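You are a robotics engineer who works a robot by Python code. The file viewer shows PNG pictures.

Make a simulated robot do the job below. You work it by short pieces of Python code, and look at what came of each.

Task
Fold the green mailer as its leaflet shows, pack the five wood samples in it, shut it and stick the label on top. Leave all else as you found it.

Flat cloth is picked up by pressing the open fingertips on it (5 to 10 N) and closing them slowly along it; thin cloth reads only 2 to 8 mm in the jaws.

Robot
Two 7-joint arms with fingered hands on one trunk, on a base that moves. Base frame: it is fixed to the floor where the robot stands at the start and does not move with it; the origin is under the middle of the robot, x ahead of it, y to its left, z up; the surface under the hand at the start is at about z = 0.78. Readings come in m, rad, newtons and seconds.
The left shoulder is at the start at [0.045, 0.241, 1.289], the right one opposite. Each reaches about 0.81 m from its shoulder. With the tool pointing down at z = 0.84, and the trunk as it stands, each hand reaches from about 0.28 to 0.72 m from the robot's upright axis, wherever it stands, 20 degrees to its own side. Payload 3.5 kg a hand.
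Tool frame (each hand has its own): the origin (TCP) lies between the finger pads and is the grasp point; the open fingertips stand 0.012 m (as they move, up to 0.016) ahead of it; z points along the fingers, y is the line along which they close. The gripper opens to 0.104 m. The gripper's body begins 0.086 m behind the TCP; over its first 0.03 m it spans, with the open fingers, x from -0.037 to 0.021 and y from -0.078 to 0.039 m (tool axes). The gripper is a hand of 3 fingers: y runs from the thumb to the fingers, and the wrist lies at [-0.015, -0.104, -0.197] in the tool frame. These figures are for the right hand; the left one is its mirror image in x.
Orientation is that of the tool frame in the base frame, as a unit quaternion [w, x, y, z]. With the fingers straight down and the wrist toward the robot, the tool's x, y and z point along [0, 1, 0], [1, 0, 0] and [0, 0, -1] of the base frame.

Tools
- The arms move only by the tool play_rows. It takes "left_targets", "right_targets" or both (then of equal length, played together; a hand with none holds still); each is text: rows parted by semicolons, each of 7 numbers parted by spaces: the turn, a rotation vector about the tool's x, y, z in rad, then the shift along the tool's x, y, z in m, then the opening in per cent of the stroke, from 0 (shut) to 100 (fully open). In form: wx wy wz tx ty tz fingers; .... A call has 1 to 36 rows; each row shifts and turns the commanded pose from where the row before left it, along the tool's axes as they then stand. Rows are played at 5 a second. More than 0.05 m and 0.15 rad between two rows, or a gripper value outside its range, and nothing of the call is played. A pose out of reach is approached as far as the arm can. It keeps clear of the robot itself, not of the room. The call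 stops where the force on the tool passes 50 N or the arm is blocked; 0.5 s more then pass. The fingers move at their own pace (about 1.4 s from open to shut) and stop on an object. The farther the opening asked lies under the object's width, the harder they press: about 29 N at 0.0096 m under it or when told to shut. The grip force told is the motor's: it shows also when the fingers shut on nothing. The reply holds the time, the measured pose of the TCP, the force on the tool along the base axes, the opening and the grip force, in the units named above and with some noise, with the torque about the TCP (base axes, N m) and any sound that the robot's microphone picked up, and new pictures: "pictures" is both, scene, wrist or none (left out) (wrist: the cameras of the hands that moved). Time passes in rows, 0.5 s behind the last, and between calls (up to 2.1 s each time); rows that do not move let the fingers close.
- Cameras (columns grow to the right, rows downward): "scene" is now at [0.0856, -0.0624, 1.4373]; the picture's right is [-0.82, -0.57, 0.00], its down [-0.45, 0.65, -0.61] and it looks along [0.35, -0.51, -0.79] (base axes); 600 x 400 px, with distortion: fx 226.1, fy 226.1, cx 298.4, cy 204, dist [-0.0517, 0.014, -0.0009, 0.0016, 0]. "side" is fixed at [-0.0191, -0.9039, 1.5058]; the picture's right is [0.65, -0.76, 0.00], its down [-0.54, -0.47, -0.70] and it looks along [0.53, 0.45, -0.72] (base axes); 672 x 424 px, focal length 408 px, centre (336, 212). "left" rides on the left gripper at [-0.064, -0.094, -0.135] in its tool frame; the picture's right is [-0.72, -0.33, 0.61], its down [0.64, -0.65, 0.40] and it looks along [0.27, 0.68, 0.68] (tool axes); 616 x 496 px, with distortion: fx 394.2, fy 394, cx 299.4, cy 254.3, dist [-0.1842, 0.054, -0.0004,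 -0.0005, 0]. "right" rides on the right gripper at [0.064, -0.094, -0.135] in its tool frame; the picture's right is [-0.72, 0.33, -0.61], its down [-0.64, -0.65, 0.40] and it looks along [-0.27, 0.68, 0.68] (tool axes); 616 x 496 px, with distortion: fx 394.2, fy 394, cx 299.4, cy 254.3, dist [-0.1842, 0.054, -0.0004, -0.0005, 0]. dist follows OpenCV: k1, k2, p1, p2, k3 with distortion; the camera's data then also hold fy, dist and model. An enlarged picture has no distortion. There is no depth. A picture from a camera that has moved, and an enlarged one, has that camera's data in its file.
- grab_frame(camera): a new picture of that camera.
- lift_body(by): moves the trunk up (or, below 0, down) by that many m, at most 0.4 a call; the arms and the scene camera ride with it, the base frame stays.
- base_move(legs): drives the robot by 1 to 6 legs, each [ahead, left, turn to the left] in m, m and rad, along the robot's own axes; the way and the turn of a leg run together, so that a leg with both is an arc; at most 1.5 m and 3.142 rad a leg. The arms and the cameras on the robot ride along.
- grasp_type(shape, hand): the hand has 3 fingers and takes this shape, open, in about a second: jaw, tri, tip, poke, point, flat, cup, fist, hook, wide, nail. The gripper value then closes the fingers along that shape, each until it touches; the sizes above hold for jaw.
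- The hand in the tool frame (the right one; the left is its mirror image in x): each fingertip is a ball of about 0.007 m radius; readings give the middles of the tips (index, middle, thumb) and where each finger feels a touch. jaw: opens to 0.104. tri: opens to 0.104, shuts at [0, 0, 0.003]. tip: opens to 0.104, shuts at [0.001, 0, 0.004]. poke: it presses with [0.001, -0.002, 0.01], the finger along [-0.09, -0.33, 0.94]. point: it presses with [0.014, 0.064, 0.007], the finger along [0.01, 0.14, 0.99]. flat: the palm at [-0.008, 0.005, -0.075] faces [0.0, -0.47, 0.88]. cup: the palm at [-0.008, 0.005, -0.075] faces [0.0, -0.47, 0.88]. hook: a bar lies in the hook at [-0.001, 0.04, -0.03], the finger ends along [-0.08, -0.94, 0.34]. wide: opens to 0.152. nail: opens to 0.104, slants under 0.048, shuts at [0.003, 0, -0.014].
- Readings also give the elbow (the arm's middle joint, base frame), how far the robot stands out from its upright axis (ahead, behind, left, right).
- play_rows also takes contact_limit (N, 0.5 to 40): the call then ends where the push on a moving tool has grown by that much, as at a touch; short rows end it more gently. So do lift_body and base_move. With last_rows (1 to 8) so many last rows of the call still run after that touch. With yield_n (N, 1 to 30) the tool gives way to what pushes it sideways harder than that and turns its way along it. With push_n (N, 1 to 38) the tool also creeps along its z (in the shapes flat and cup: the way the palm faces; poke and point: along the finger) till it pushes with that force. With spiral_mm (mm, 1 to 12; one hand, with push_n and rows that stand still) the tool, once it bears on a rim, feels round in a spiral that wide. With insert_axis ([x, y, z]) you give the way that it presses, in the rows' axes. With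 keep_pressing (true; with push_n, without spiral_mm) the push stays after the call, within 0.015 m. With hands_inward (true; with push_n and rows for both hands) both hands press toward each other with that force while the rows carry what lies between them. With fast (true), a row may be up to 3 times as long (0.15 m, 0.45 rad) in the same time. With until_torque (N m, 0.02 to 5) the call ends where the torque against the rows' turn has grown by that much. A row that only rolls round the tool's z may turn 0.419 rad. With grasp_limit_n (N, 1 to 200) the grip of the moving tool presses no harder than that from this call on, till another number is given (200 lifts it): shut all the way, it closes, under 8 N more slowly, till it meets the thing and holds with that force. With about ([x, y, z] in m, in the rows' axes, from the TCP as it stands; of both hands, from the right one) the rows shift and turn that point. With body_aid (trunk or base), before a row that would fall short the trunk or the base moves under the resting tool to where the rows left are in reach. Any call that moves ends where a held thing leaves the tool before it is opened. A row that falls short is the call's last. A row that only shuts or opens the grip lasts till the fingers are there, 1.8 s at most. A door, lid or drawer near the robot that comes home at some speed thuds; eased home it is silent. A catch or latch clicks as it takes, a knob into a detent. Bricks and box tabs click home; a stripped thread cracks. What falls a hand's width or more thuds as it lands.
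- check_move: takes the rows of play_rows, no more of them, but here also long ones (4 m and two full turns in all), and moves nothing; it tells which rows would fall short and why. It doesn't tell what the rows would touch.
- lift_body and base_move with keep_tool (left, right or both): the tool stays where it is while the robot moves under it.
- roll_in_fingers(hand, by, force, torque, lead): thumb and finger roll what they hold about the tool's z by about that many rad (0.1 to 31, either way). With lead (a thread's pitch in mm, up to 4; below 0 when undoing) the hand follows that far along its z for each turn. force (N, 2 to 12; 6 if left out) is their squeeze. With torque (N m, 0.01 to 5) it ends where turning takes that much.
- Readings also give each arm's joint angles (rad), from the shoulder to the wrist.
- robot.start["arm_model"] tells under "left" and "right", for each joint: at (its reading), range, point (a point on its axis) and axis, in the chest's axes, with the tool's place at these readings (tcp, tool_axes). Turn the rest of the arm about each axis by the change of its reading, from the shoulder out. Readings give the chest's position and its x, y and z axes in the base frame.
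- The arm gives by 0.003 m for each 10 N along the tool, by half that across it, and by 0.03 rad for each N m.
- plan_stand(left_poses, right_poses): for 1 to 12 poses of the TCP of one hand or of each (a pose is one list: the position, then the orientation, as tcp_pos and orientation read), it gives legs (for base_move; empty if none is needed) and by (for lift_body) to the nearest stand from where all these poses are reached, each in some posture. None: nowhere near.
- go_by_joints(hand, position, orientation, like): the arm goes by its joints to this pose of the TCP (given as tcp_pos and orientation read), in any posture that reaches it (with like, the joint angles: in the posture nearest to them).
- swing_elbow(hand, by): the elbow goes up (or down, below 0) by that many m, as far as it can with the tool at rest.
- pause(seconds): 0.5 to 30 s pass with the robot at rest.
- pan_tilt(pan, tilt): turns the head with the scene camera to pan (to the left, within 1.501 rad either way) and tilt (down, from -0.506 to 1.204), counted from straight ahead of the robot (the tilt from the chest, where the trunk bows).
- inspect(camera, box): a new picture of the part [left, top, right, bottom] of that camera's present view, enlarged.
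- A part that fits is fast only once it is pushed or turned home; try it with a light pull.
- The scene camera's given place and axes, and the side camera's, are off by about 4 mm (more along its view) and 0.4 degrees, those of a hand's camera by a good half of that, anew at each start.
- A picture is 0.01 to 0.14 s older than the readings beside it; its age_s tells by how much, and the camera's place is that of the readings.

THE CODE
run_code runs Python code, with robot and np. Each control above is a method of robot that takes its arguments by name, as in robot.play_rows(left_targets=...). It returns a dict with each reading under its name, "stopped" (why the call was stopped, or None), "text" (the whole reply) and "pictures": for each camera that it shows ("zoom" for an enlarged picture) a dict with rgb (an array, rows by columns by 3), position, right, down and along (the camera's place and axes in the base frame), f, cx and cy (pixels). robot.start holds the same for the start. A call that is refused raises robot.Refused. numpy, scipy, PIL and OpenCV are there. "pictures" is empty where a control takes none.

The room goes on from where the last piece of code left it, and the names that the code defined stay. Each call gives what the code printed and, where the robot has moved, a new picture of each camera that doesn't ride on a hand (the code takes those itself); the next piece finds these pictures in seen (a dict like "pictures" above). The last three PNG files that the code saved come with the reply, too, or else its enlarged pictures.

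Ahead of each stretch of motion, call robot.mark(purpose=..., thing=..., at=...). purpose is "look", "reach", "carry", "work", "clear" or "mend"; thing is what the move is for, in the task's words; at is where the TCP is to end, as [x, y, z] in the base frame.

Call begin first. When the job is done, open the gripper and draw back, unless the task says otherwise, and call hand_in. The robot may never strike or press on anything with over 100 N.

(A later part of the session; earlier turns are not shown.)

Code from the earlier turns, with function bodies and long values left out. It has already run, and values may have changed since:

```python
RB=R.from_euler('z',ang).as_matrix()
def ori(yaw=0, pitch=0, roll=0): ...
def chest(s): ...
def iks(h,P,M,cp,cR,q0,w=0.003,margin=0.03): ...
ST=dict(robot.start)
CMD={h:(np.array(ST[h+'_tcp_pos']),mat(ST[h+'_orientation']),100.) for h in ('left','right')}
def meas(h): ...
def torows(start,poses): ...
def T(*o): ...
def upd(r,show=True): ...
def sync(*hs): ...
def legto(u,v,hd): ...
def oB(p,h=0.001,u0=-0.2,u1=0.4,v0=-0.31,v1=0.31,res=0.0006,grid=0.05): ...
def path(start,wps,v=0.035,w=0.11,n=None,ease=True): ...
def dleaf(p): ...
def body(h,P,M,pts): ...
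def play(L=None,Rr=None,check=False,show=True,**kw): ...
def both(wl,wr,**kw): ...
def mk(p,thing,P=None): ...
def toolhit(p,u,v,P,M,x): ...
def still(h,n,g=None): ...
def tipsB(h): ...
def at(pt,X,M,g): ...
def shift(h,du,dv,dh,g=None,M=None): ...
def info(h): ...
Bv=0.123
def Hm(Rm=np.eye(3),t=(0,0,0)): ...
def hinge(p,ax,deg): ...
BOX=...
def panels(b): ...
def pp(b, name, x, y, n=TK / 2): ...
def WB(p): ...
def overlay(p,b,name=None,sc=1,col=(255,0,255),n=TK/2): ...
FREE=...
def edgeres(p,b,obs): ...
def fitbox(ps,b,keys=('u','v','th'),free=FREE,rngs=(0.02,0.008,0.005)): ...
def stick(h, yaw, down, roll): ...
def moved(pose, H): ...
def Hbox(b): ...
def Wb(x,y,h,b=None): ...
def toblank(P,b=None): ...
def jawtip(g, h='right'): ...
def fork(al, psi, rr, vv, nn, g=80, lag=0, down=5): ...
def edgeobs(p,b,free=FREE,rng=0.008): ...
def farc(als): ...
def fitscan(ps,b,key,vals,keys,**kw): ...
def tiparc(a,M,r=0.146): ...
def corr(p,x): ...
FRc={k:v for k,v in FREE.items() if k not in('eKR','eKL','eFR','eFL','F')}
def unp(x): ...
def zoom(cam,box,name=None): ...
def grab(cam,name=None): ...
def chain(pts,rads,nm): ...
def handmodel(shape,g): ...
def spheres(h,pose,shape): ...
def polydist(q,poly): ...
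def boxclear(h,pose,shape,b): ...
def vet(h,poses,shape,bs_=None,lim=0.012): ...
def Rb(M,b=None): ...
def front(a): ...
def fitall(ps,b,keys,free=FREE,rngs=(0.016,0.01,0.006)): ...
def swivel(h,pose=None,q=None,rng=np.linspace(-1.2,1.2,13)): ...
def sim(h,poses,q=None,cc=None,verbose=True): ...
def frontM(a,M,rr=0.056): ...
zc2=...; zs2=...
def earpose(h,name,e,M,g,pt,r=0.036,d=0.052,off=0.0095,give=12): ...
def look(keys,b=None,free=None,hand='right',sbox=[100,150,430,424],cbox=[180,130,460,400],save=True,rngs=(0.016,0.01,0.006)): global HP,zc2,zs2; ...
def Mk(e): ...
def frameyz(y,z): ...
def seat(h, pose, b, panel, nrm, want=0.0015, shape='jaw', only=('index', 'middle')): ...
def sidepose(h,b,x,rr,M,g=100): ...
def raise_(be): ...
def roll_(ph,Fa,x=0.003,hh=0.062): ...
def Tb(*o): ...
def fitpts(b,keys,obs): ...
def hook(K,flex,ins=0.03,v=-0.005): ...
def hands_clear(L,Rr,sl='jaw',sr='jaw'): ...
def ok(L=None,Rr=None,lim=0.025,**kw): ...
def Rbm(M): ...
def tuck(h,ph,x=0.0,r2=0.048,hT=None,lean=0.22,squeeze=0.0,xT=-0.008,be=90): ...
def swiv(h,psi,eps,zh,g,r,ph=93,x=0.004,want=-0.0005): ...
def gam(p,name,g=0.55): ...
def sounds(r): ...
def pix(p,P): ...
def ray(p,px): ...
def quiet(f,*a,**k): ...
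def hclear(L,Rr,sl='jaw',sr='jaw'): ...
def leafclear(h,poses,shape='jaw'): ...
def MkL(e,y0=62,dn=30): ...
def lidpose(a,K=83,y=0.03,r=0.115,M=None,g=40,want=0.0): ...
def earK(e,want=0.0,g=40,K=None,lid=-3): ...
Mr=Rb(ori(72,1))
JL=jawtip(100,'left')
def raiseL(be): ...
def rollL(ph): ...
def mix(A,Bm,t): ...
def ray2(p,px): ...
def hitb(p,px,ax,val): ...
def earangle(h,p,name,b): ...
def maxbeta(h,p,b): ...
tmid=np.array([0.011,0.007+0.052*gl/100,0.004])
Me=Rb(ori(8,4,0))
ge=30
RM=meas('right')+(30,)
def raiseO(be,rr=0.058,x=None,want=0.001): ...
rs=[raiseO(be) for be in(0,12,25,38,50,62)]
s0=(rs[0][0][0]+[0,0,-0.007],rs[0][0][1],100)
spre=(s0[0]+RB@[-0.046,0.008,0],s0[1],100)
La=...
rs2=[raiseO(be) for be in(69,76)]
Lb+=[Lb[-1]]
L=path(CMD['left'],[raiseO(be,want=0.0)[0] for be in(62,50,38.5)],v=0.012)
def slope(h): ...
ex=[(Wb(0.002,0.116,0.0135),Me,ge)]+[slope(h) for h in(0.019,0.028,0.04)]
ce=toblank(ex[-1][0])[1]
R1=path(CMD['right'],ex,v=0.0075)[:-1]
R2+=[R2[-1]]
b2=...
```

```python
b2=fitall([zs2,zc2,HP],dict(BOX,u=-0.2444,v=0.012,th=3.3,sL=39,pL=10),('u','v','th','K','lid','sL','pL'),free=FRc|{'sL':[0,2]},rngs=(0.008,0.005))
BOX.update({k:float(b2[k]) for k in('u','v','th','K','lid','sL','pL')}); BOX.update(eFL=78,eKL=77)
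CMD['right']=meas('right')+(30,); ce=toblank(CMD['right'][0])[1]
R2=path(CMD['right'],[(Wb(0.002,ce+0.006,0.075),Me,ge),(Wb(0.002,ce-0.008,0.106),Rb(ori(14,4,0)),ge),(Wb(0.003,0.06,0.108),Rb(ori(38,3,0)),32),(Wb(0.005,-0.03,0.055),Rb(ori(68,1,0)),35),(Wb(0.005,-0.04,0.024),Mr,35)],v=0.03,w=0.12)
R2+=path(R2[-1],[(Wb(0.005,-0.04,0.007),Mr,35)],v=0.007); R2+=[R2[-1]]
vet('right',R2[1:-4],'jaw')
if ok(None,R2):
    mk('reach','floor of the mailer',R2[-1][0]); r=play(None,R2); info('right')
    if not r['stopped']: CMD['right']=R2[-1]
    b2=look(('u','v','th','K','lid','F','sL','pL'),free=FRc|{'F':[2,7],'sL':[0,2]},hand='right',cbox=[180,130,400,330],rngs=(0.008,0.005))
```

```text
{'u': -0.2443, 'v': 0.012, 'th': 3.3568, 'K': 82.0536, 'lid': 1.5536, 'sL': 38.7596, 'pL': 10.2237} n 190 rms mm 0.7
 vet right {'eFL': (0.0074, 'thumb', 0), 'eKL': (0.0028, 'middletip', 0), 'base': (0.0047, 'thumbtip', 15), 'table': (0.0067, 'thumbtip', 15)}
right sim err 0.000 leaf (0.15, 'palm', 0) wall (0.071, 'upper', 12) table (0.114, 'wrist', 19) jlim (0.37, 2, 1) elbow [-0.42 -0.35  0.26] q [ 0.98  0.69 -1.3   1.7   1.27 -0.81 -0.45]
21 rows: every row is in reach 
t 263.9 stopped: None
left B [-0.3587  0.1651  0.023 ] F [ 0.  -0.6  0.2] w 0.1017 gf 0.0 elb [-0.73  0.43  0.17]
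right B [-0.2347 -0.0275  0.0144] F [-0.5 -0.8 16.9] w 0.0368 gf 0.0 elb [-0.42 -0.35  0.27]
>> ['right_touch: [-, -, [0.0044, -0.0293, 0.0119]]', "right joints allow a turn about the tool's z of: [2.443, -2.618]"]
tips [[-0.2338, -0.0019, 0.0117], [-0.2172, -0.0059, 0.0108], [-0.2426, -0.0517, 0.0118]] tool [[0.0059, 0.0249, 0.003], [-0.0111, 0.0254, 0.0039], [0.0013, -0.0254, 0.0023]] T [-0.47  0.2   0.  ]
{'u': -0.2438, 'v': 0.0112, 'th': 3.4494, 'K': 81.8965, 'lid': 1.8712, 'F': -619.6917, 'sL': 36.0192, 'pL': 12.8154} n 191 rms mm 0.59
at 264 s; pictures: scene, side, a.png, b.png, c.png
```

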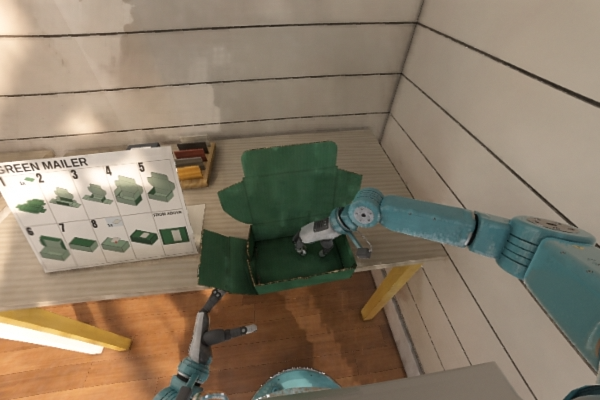

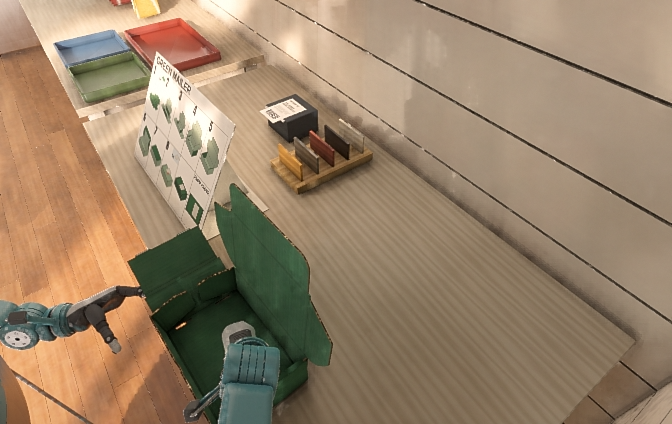

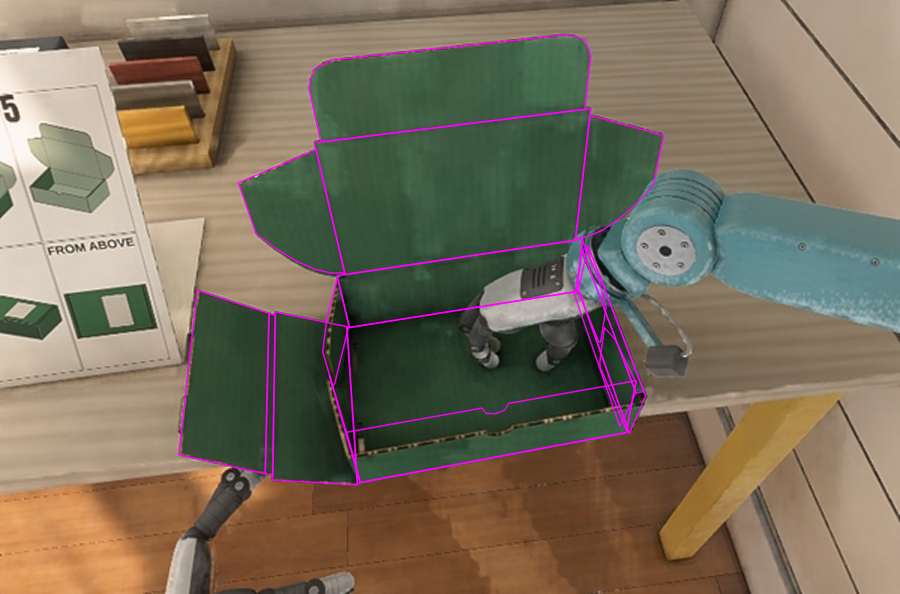

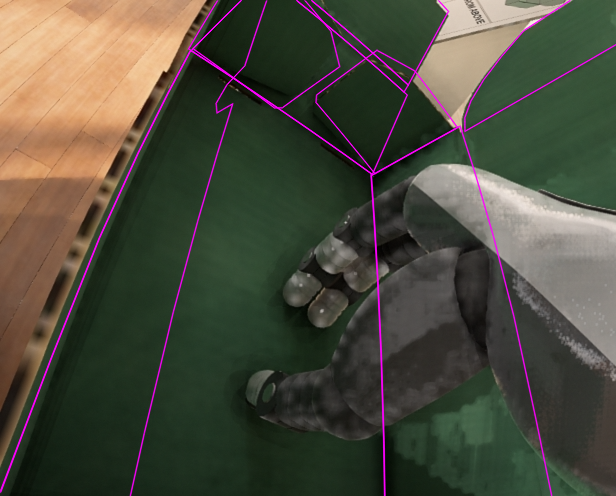

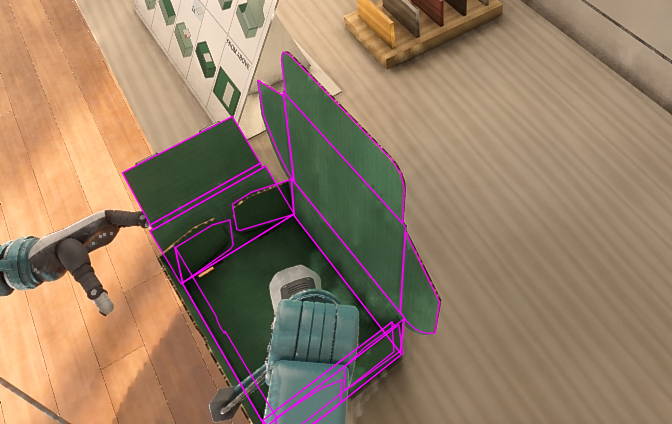

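```python
BOX.update({k:float(b2[k]) for k in('u','v','th','K','lid','sL','pL')}); BOX['F']=84
ro=[rollL(ph) for ph in (30,45,60,73,85)]
def raiseI(be,rr,x,M,g=100,want=0.0):
    b=dict(BOX,sL=be,eFL=max(78,be),eKL=max(78,be)); nrm=-panels(b)['iL'][0][:3,2]
    return seat('left',at(jawtip(g,'left'),WB(pp(b,'iL',x,0.199+rr,-0.02)),M,g),b,'iL',nrm,want=want),b
M15=rollL(15)[0][1]; r62=raiseO(62,rr=0.064,want=-0.001)
rs=[raiseO(48,want=-0.001),r62,raiseI(76,0.012,-0.03,mix(r62[0][1],M15,0.35),98,-0.002),raiseI(87,0.036,-0.02,mix(r62[0][1],M15,0.7),96,-0.002)]
L=path(CMD['left'],[p for p,_ in rs],v=0.013,w=0.1); L+=[L[-1]]
vet('left',[p for p,_ in rs],'jaw',[b for _,b in rs],0.01)
if ok(L):
    mk('work','left side wall of the mailer',L[-1][0]); r=play(L,None); info('left')
    b2=look(('sL','pL'),rs[-1][1],free={'iL':[0,1,2],'sL':[0,2]},hand='right',cbox=[180,130,400,330],rngs=(0.012,0.006))
```

```text
vet left {'sL': (-0.001, 'indextip', 0), 'pL': (0.0007, 'indextip', 1), 'iL': (-0.002, 'indextip', 2)}
left sim err 0.000 leaf (0.169, 'palm', 4) wall (0.632, 'tcp', 10) table (0.123, 'wrist', 8) jlim (0.42, 4, 9) elbow [-0.63  0.52  0.21] q [-0.05  0.86 -0.65  2.1   0.32  0.08  1.15]
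12 rows: every row is in reach 
t 266.8 stopped: None
left B [-0.325   0.1463  0.0957] F [-0.2  1.  -0.2] w 0.0939 gf 0.0 elb [-0.64  0.52  0.21]
right B [-0.235  -0.0276  0.0143] F [-0.4 -1.7 16. ] w 0.0349 gf 0.0 elb [-0.42 -0.35  0.27]
>> ['left_touch: [-, [0.0069, 0.0585, 0.0118], -]', 'right_touch: [-, -, [0.0039, -0.0289, 0.0122]]', "left joints allow a turn about the tool's z of: [5.061, -2.618]"]
tips [[-0.274, 0.1381, 0.1209], [-0.268, 0.1448, 0.1071], [-0.3779, 0.1473, 0.0724]] tool [[-0.0057, 0.0571, 0.0034], [0.0108, 0.0569, 0.0041], [0.0002, -0.0578, 0.0019]] T [-0.01 -0.01  0.01]
{'sL': 81.2161, 'pL': 24.8566} n 27 rms mm 1.79
at 267 s; pictures: scene, side, a.png, b.png, c.png
```

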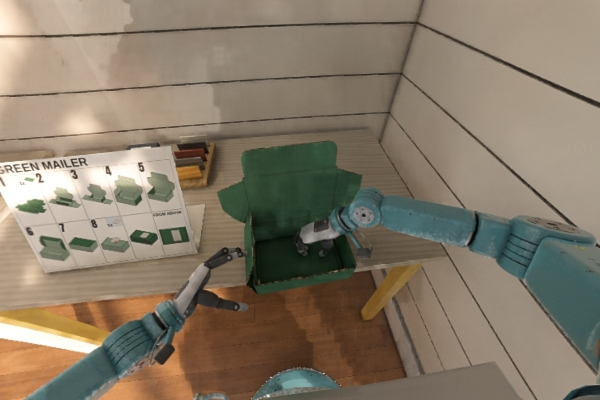

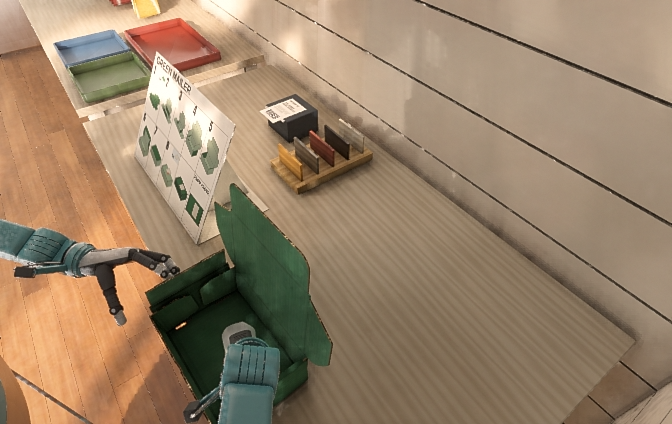

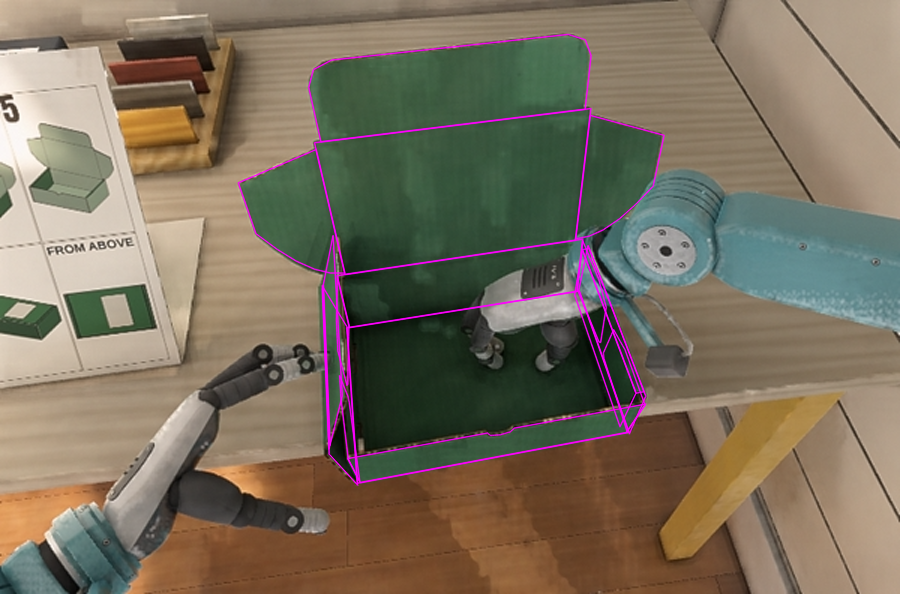

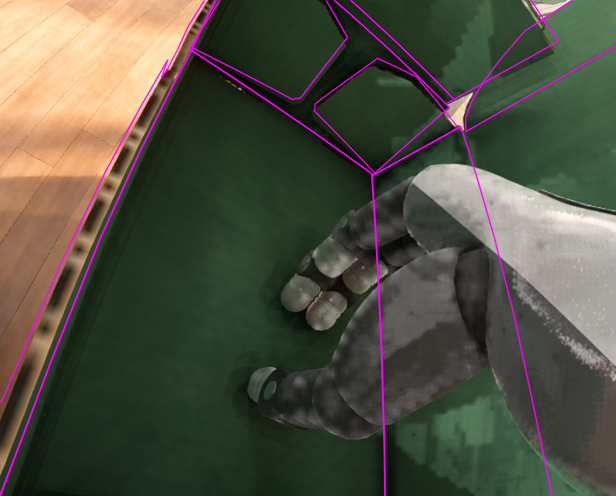

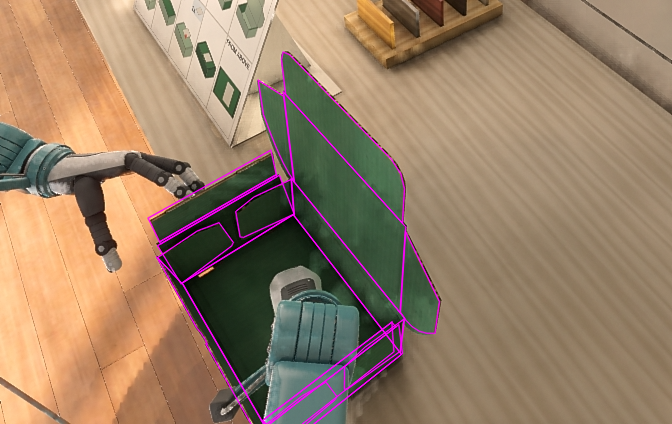

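```python
ro=[rollL(ph) for ph in (30,45,60,73,85)]
tk=[tuck('left',ph,xT=np.interp(ph,[98,175],[-0.008,-0.002])) for ph in (98,112)]
L=path(CMD['left'],[p for p,_ in ro+tk],v=0.011,w=0.1); L+=[L[-1]]
hands_clear(L,[CMD['right']])
if ok(L):
    mk('work','left inner wall of the mailer',L[-1][0]); r=play(L,None); info('left')
    b2=look(None,tk[-1][1],hand='right',cbox=[220,200,340,310],sbox=[110,190,310,350])
    overlay(grab('left'),b2,'c.png')
```

```text
hands (0.053, 'indextip', 'index', 20)
left sim err 0.000 leaf (0.152, 'wrist', 14) wall (0.578, 'palm', 20) table (0.123, 'wrist', 0) jlim (0.37, 3, 20) elbow [-0.37  0.47  0.39] q [ 1.66  0.67 -2.19  1.99  0.27 -0.24  0.84]
22 rows: every row is in reach 
t 271.8 stopped: None
left B [-0.2562  0.1058  0.0711] F [  3.5 -15.3  15.7] w 0.0643 gf 0.0 elb [-0.36  0.46  0.4 ]
right B [-0.2361 -0.0235  0.015 ] F [-1.3  7.8 11.8] w 0.0342 gf 0.0 elb [-0.41 -0.35  0.27]
>> ['left_touch: [-, -, [0.0052, -0.0536, -0.0133]]', 'right_touch: [-, -, [0.0061, -0.0231, 0.0108]]', "left joints allow a turn about the tool's z of: [4.887, -2.094]"]
tips [[-0.2556, 0.0717, 0.0724], [-0.2394, 0.0768, 0.0762], [-0.2563, 0.1442, 0.0617]] tool [[-0.0059, 0.0334, 0.004], [0.0114, 0.0317, 0.0038], [0.0054, -0.039, 0.0032]] T [ 0.88  0.11 -0.02]
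at 275 s; pictures: scene, side, a.png, b.png, c.png
```

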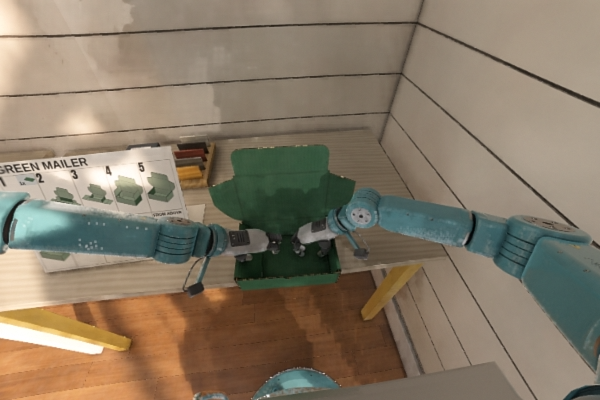

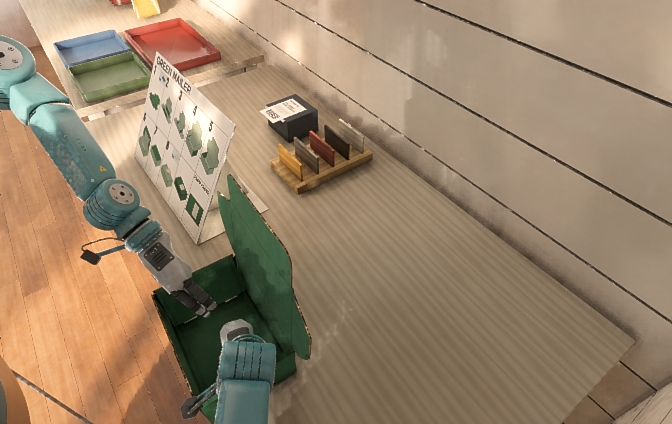

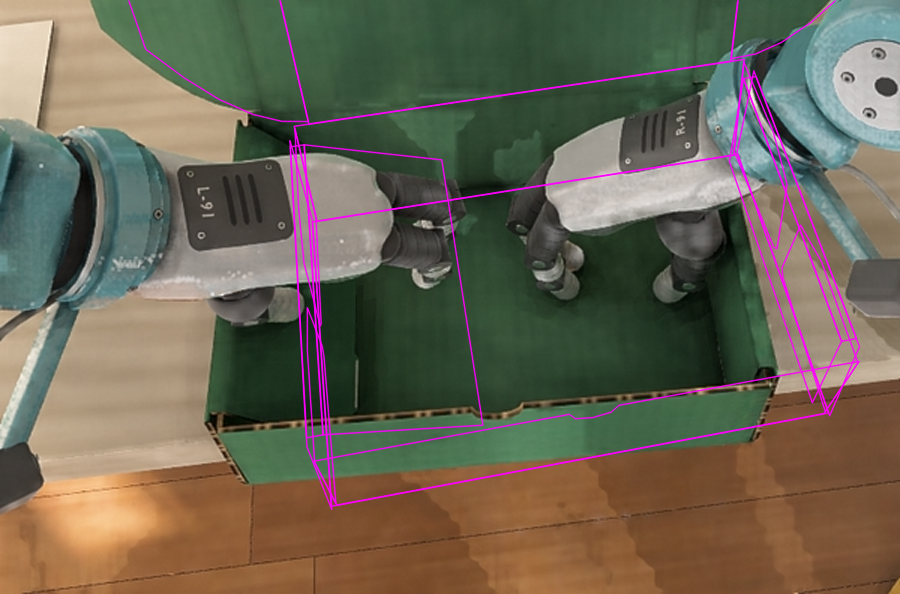

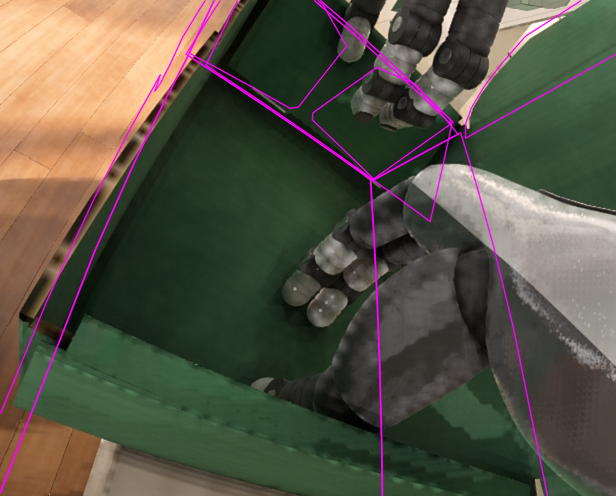

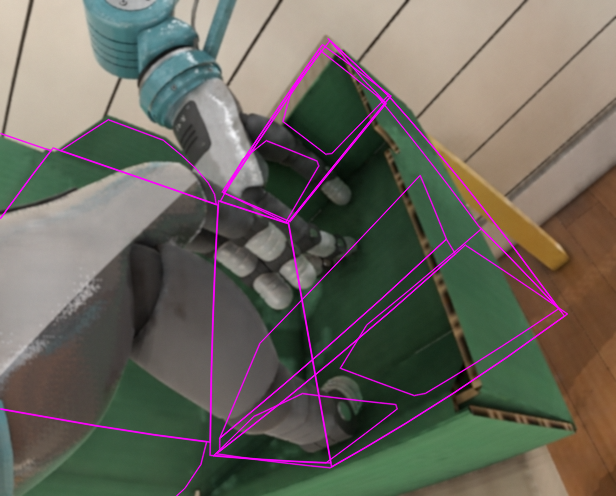

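```python
print(r['text'][-200:])
zc3=zoom('scene',[222,235,290,300]); zs3=zoom('side',[140,235,260,345]); R6=grab('right'); zr3=zoom('right',[170,0,490,220])
gam(zc3,'a.png',0.55); gam(zs3,'b.png',0.55); gam(zr3,'c.png',0.5)
zs2=zoom('side',[100,150,430,424]); zc2=zoom('scene',[180,130,400,330])
b2=fitall([zs2,zc2],dict(BOX,v=0.045,th=-3,u=-0.24),('u','v','th','lid'),free={k:FREE[k] for k in('flap','wR','wL')},rngs=(0.03,0.02,0.01,0.006))
```

```text
ut: [0.494, 0.24, 0.476, 0.481]
chest position: [-0.2572, -0.4016, 1.2009]
chest axes: [[0.9651, -0.2269, -0.1308], [0.2289, 0.9734, 0.0007], [0.1272, -0.0306, 0.9914]]
head pan, tilt: [-0.122, 0.852]
{'u': -0.2425, 'v': 0.0444, 'th': -2.3716, 'lid': 3.4683} n 117 rms mm 0.38
at 281 s; pictures: a.png, b.png, c.png
```

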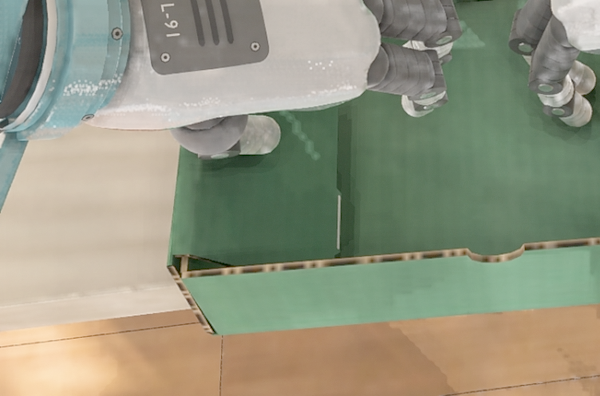

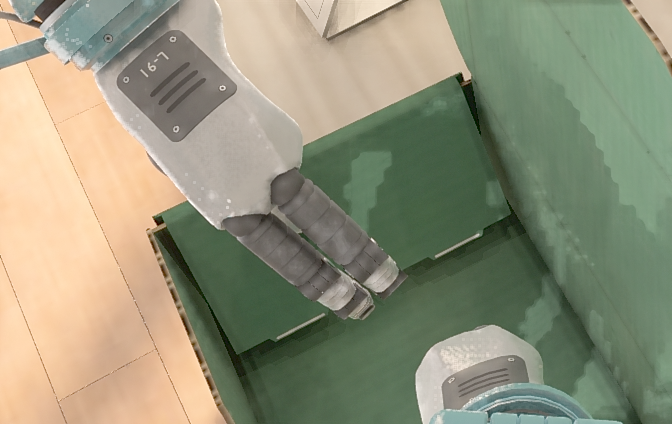

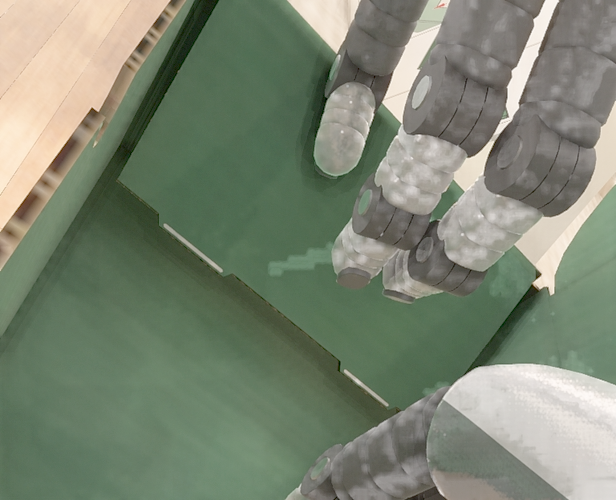

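```python
BOX.update({k:float(b2[k]) for k in('u','v','th','lid')}); BOX.update(eFL=90,eKL=90)
obs=[(zs3,('iL',0.0735,0.2795,0),(511,213)),(zs3,('iL',-0.0735,0.2795,0),(237,355)),(zr3,('iL',-0.0735,0.2795,0),(119,180)),(zs3,('sL',-0.0805,0.199,0),(153,217)),(zs3,('sL',0.0805,0.199,0),(463,73)),(zc3,('sL',-0.0805,0.199,0),(167,265)),(zr3,('iL',0.0765,0.206,0),(536,270))]
b3=fitpts(dict(BOX,sL=90,pL=80,iL=70),('sL','pL','iL'),obs)
b4=fitpts(dict(BOX,sL=90,pL=80,iL=70),('u','v','th','sL','pL','iL'),obs)
print(pp(dict(b4,u=0,v=0,th=0),'iL',0,0.2795,0).round(4))
gam(zs3,'t.png'); overlay(zs3,b4,'a.png'); overlay(zr3,b4,'b.png'); overlay(zc3,b4,'c.png')
print(toblank(CMD['left'][0]),toblank(ST['left_tcp_pos']),toblank(L[-1][0]),toblank(ST['right_tcp_pos']))
```

```text
{'sL': 89.7221, 'pL': 89.0084, 'iL': 53.004} 11.3
{'u': -0.2388, 'v': 0.0346, 'th': -1.7689, 'sL': 81.2032, 'pL': 96.4057, 'iL': 52.2059} 4.5
[0.     0.0794 0.0209]
[-0.01620996  0.06080457  0.0711    ] [-0.01620996  0.06080457  0.0711    ] [-0.01660091  0.06507375  0.06402857] [ 0.00919329 -0.06750317  0.015     ]
at 281 s; pictures: a.png, b.png, c.png
```

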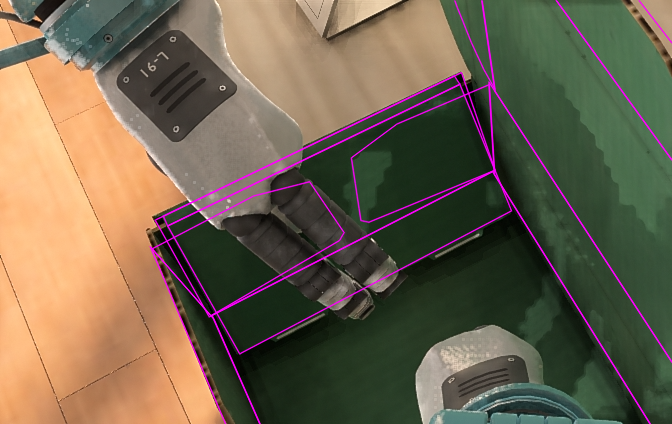

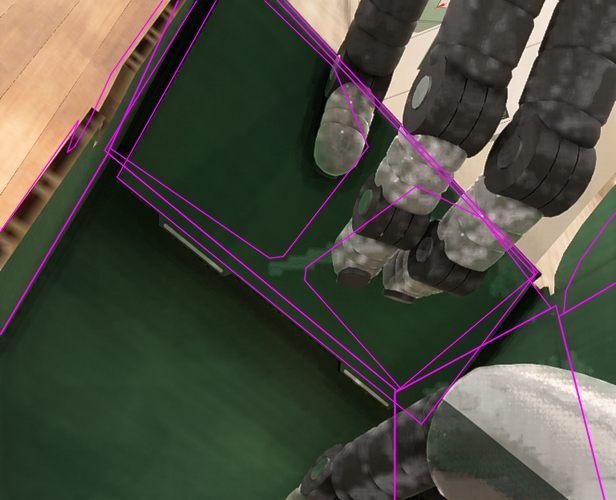

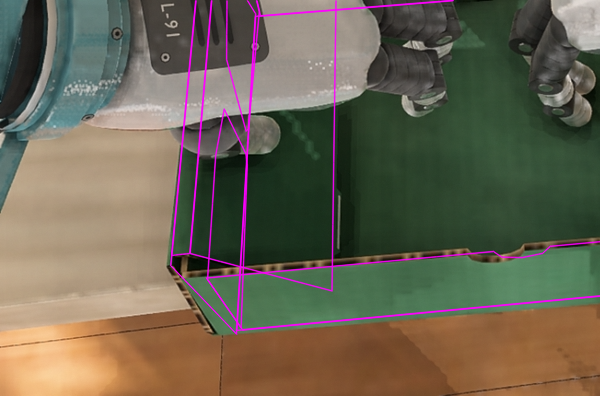

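```python
obs2=obs+[(zc3,('base',-0.079,0.123,0),(214,334)),(zc3,('F',-0.155,0.1205,0.001),(181,278)),(zs3,('F',-0.155,0.1205,0.001),(148,231))]
b4=fitpts(dict(BOX,sL=90,pL=89,iL=55),('u','v','th','F','sL','iL'),obs2)
print(pp(dict(b4,u=0,v=0,th=0),'iL',0,0.2795,0).round(4))
zc4=zoom('scene',[222,235,290,300]); zs4=zoom('side',[140,235,260,345]); zr4=zoom('right',[170,0,490,220])
overlay(zs4,b4,'a.png'); overlay(zr4,b4,'b.png'); overlay(zc4,b4,'c.png')
print(boxclear('left',meas('left')+(57,),'jaw',b4))
```

```text
{'u': -0.2386, 'v': 0.0441, 'th': -1.7572, 'F': 85.0212, 'sL': 88.9464, 'iL': 52.6088} 4.5
[0.     0.0699 0.0211]
{'base': (0.0515, 'thumbtip'), 'F': (0.0419, 'thumb'), 'K': (0.0817, 'middletip'), 'lid': (0.0825, 'middletip'), 'flap': (0.1248, 'cuff'), 'eFR': (0.1324, 'index'), 'eKR': (0.1367, 'index'), 'wR': (0.1576, 'middle'), 'sR': (0.1343, 'index'), 'pR': (0.1273, 'index'), 'iR': (0.1273, 'index'), 'eFL': (0.0105, 'thumb'), 'eKL': (0.0346, 'thumbtip'), 'wL': (0.1089, 'thumbtip'), 'sL': (0.0137, 'thumb'), 'pL': (0.0071, 'thumb'), 'iL': (-0.0033, 'thumbtip'), 'table': (0.0535, 'thumbtip')}
at 284 s; pictures: a.png, b.png, c.png
```

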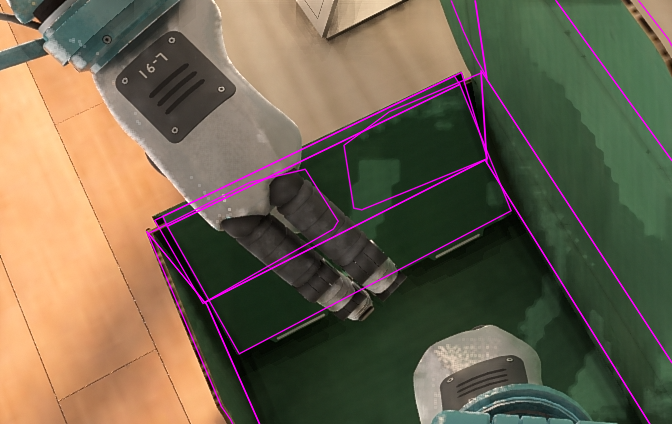

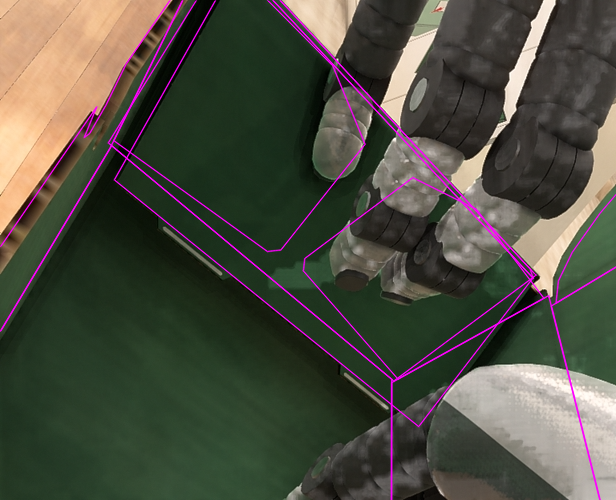

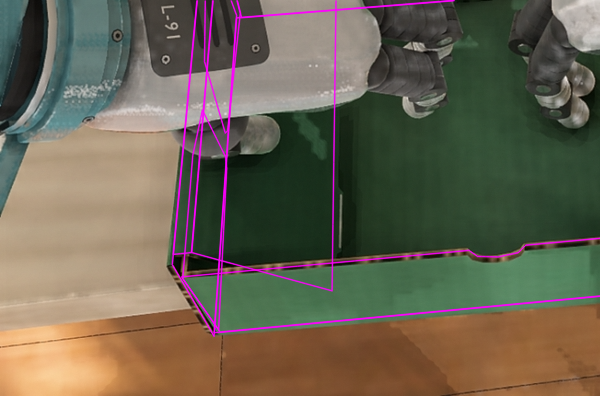

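```python
BOX.update(u=-0.2395,v=0.0445,th=-2.0,F=85,sL=89,pL=89,iL=53)
CMD['left']=L[-1]
def pinch(h,f,t,lean=0.22):
    f=np.array(f,float); t=np.array(t,float); g=np.clip((np.linalg.norm(f-t)-0.015)/0.104*100,0,100)
    return at(jawtip(g,h),Wb(*f),Rb(frameyz(f-t,[lean,0,-1])),g)
KF=[((-0.008,0.056,0.066),(-0.014,0.100,0.069),128),((-0.005,0.068,0.063),(-0.010,0.108,0.084),117),((-0.002,0.073,0.064),(-0.007,0.128,0.092),116),((0,0.074,0.063),(-0.005,0.144,0.081),117),((0,0.077,0.059),(-0.005,0.139,0.057),122)]
ks=[pinch('left',f,t) for f,t,_ in KF]
for p,(f,t,ph) in zip(ks,KF): print(toblank(p[0]).round(3),round(p[2]),{k:v for k,v in boxclear('left',p,'jaw',dict(BOX,iL=ph-89)).items() if v[0]<0.01})
La=path(CMD['left'],ks,v=0.009,w=0.1); La+=[La[-1]]
hands_clear(La,[meas('right')+(35,)]); print(ok(La))
```

```text
[-0.014  0.077  0.07 ] 28 {'pL': (0.0074, 'thumb'), 'iL': (-0.0047, 'thumbtip')}
[-0.011  0.086  0.076] 29 {'sL': (0.0092, 'thumbtip'), 'pL': (0.0029, 'thumbtip'), 'iL': (-0.0016, 'indextip')}
[-0.008  0.099  0.08 ] 45 {'sL': (0.0066, 'thumbtip'), 'pL': (0.0066, 'thumbtip'), 'iL': (-0.0038, 'indextip')}
[-0.006  0.108  0.075] 55 {'iL': (-0.0041, 'indextip')}
[-0.006  0.107  0.061] 45 {'eFL': (0.0093, 'thumbtip'), 'sL': (0.0058, 'thumbtip'), 'pL': (0.0061, 'thumb'), 'iL': (-0.0048, 'indextip')}
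 hands (0.049, 'index', 'index', 0)
left sim err 0.000 leaf (0.141, 'wrist', 17) wall (0.546, 'palm', 8) table (0.153, 'cam', 0) jlim (0.03, 3, 4) elbow [-0.35  0.44  0.45] q [ 1.91  0.54 -2.46  1.91  1.07 -0.08  0.13]
19 rows: every row is in reach 
True
at 286 s; pictures: scene, side
```

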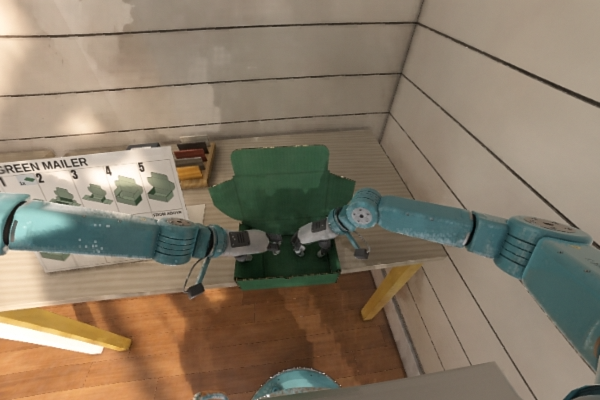

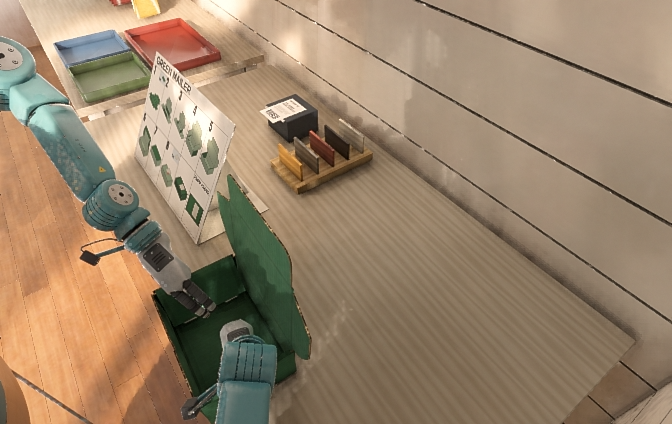

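```python
k0=shift('left',0,-0.001,0.008,g=42)
La=path(CMD['left'],[k0]+ks[:4],v=0.008,w=0.09); La+=[La[-1]]
if ok(La):
    mk('mend','left inner wall of the mailer',La[-1][0]); r=play(La,None); info('left')
    zc3=zoom('scene',[222,235,290,300]); zs3=zoom('side',[140,235,260,345]); zl3=grab('left')
    bb=dict(BOX,iL=32); overlay(zc3,bb,'a.png'); overlay(zs3,bb,'b.png'); overlay(zl3,bb,'c.png')
```

```text
left sim err 0.000 leaf (0.162, 'tcp', 16) wall (0.547, 'palm', 11) table (0.153, 'cam', 0) jlim (0.03, 3, 6) elbow [-0.34  0.37  0.51] q [ 2.08  0.29 -2.54  1.92  1.3  -0.27  0.12]
19 rows: every row is in reach 
t 292.6 stopped: None
left B [-0.2418  0.1532  0.0743] F [ 0.2 -1.6  1.1] w 0.058 gf 0.0 elb [-0.34  0.41  0.47]
right B [-0.2357 -0.0246  0.014 ] F [-0.9  3.6 16.1] w 0.0368 gf 0.0 elb [-0.41 -0.35  0.27]
>> ['left_touch: [[-0.009, 0.0414, 0.0113], -, -]', 'right_touch: [[0.0098, 0.0259, 0.0119], -, [0.0035, -0.0287, 0.0126]]', "left joints allow a turn about the tool's z of: [0.0, 0.0]"]
tips [[-0.2452, 0.1173, 0.0604], [-0.2295, 0.1192, 0.0635], [-0.2427, 0.1888, 0.08]] tool [[-0.0056, 0.038, 0.0036], [0.0104, 0.036, 0.0044], [-0.0003, -0.0359, 0.0032]] T [-0.13  0.01  0.  ]
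at 293 s; pictures: scene, side, a.png, b.png, c.png
```

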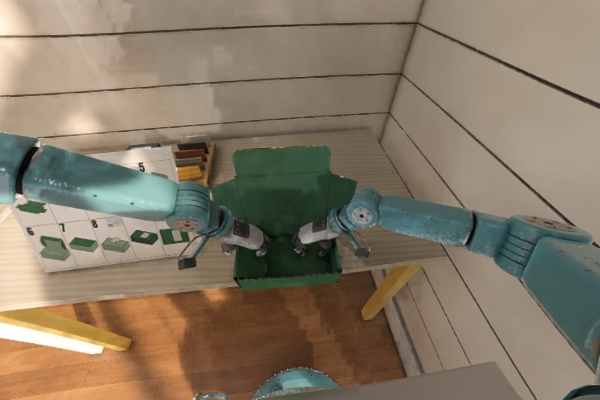

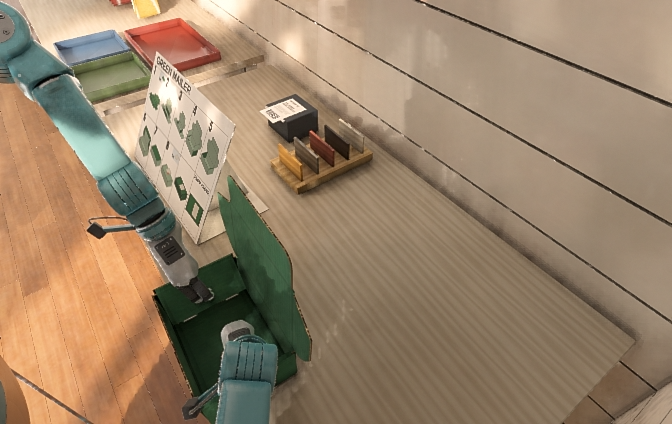

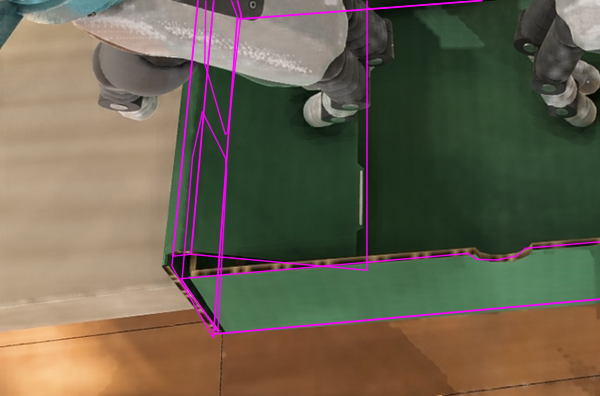

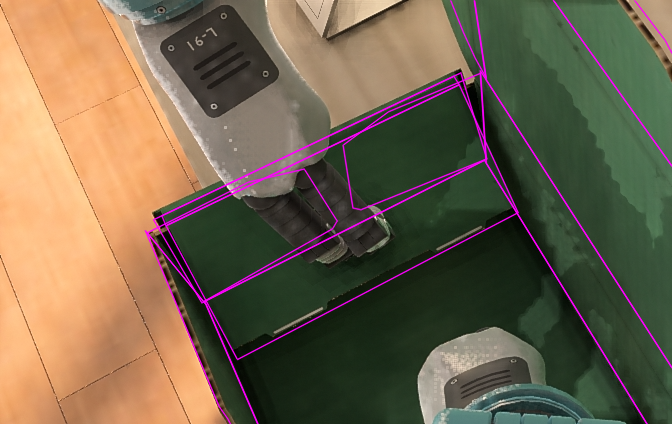

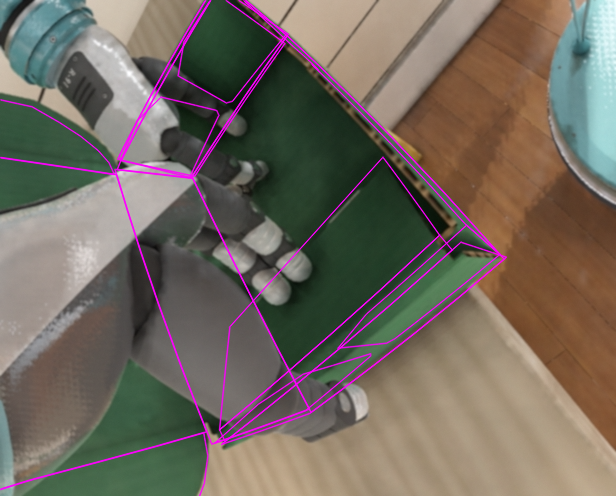

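```python
BOX.update(v=0.0448)
tk=[tuck('left',ph,xT=np.interp(ph,[112,175],[-0.008,-0.002])) for ph in (138,154,166)]
pf=tuck('left',180,xT=-0.001)[0]; qf=toblank(pf[0]); pf=(Wb(qf[0],0.1185,0.0385),pf[1],3)
La=path(CMD['left'],[ks[4]]+[p for p,_ in tk],v=0.008,w=0.08)
La+=path(La[-1],[pf],n=4,ease=False)+[pf]*3
if ok(La):
    mk('work','left inner wall of the mailer',pf[0]); r=play(La,None,grasp_limit_n=26); info('left'); sounds(r)
    if not r['stopped']: CMD['left']=pf
    print(toblank(ST['left_tcp_pos']))
    zc3=zoom('scene',[222,235,290,300]); zs3=zoom('side',[140,235,260,345]); zr3=zoom('right',[170,0,490,220])
    gam(zc3,'a.png'); gam(zs3,'b.png'); gam(zr3,'c.png')
```

```text
left sim err 0.000 leaf (0.137, 'wrist', 13) wall (0.586, 'palm', 0) table (0.146, 'cam', 9) jlim (0.2, 3, 13) elbow [-0.35  0.43  0.43] q [ 1.83  0.52 -2.36  1.85  1.31 -0.29 -0.18]
17 rows: every row is in reach 
t 296.3 stopped: None
left B [-0.2403  0.1596  0.0388] F [-1.7 -7.2  1.8] w 0.0285 gf 5.1 elb [-0.36  0.45  0.4 ]
right B [-0.2369 -0.0232  0.0156] F [ 0.1  7.3 12. ] w 0.0392 gf 0.0 elb [-0.42 -0.35  0.27]
>> ['left_mean force: [-3.36, -6.98, 0.87]', 'left_touch: [[-0.0063, 0.0197, 0.0056], [0.0108, 0.0188, 0.0058], -]', 'right_mean force: [2.19, 6.69, 11.92]', 'right_touch: [-, -, [0.0034, -0.0284, 0.0116]]', "left joints allow a turn about the tool's z of: [0.0, 0.0]"]
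tips [[-0.2455, 0.1369, 0.031], [-0.2277, 0.1356, 0.035], [-0.2411, 0.1768, 0.0392]] tool [[-0.0063, 0.0235, 0.0037], [0.012, 0.0243, 0.0036], [-0.0011, -0.0171, 0.0015]] T [-0.1   0.03 -0.02]
[]
[-0.00476833  0.11471213  0.0388    ]
at 298 s; pictures: scene, side, a.png, b.png, c.png
```

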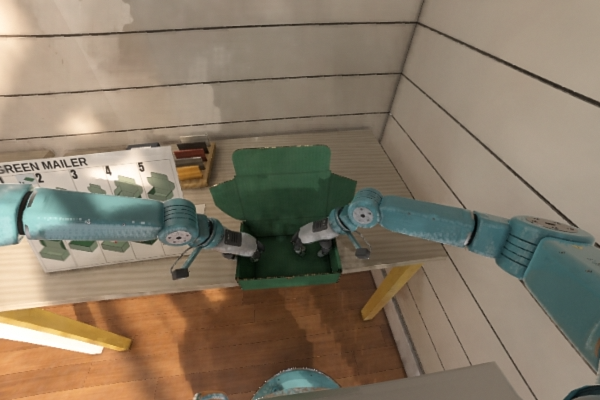

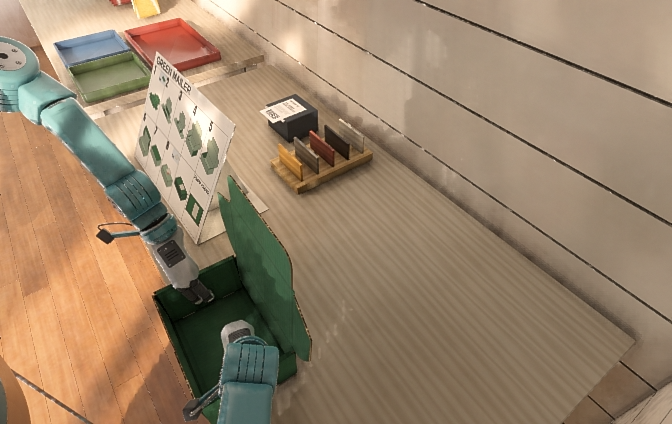

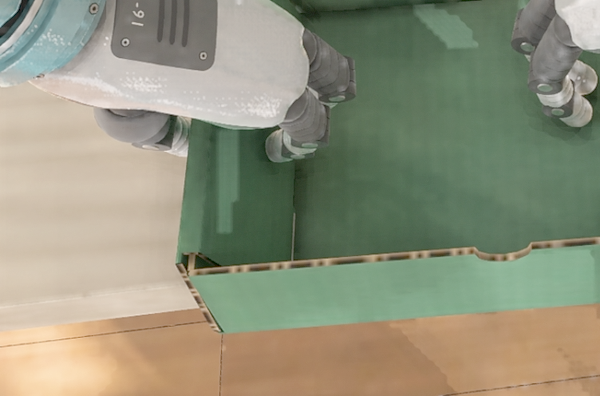

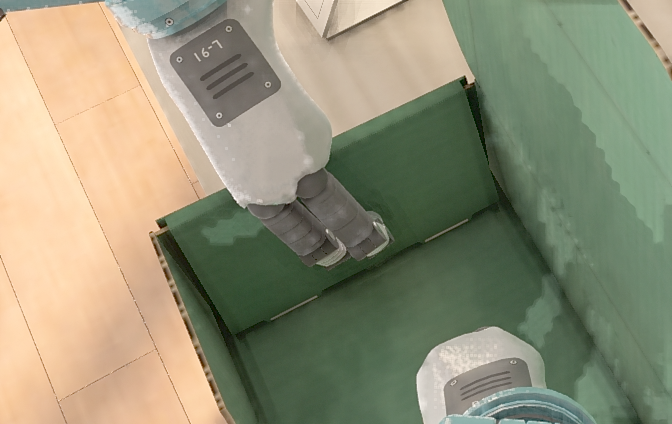

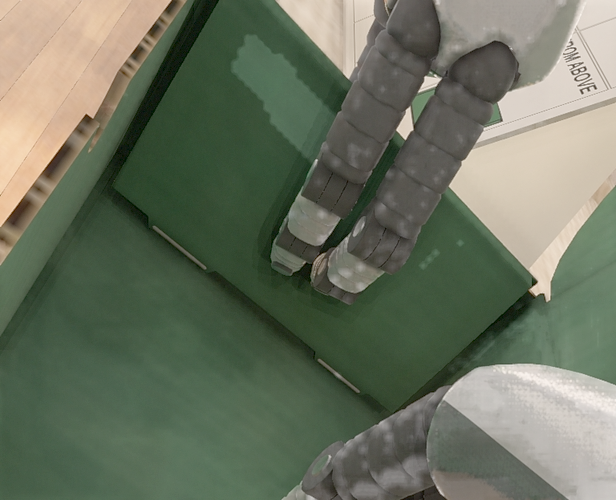

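```python
t1=shift('left',0,-0.0055,0.0,g=0)
La=path(CMD['left'],[t1],n=3,ease=False); La=[(p[0],p[1],0) for p in La]+[t1]*3
mk('work','left inner wall of the mailer',t1[0]); r=play(La,None,grasp_limit_n=27); info('left'); sounds(r)
if not r['stopped']: CMD['left']=t1
print(toblank(ST['left_tcp_pos']))
zc3=zoom('scene',[222,235,290,300]); zr3=zoom('right',[170,0,490,220])
gam(zc3,'a.png'); gam(zr3,'c.png')
```

```text
t 300.7 stopped: None
left B [-0.2409  0.1564  0.0386] F [-1.7 -5.5  0.4] w 0.0235 gf 10.6 elb [-0.36  0.45  0.4 ]
right B [-0.2341 -0.0245  0.0156] F [ 0.3  5.3 13.9] w 0.0389 gf 0.0 elb [-0.42 -0.35  0.27]
>> ['left_mean force: [-1.82, -4.14, 0.08]', 'left_touch: [[-0.0052, 0.0162, 0.0058], [0.0118, 0.015, 0.0065], [-0.0009, -0.0089, 0.0012]]', 'right_mean force: [1.41, 5.22, 13.23]', 'right_touch: [-, -, [0.0046, -0.029, 0.0115]]', "left joints allow a turn about the tool's z of: [0.0, 0.0]"]
tips [[-0.246, 0.1373, 0.0306], [-0.2287, 0.1372, 0.0346], [-0.2415, 0.1711, 0.0381]] tool [[-0.0062, 0.0199, 0.0044], [0.0115, 0.0195, 0.0042], [-0.001, -0.0146, 0.0021]] T [-0.09  0.01 -0.04]
[]
[-0.00532709  0.11144904  0.0386    ]
at 301 s; pictures: scene, side, a.png, c.png
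```

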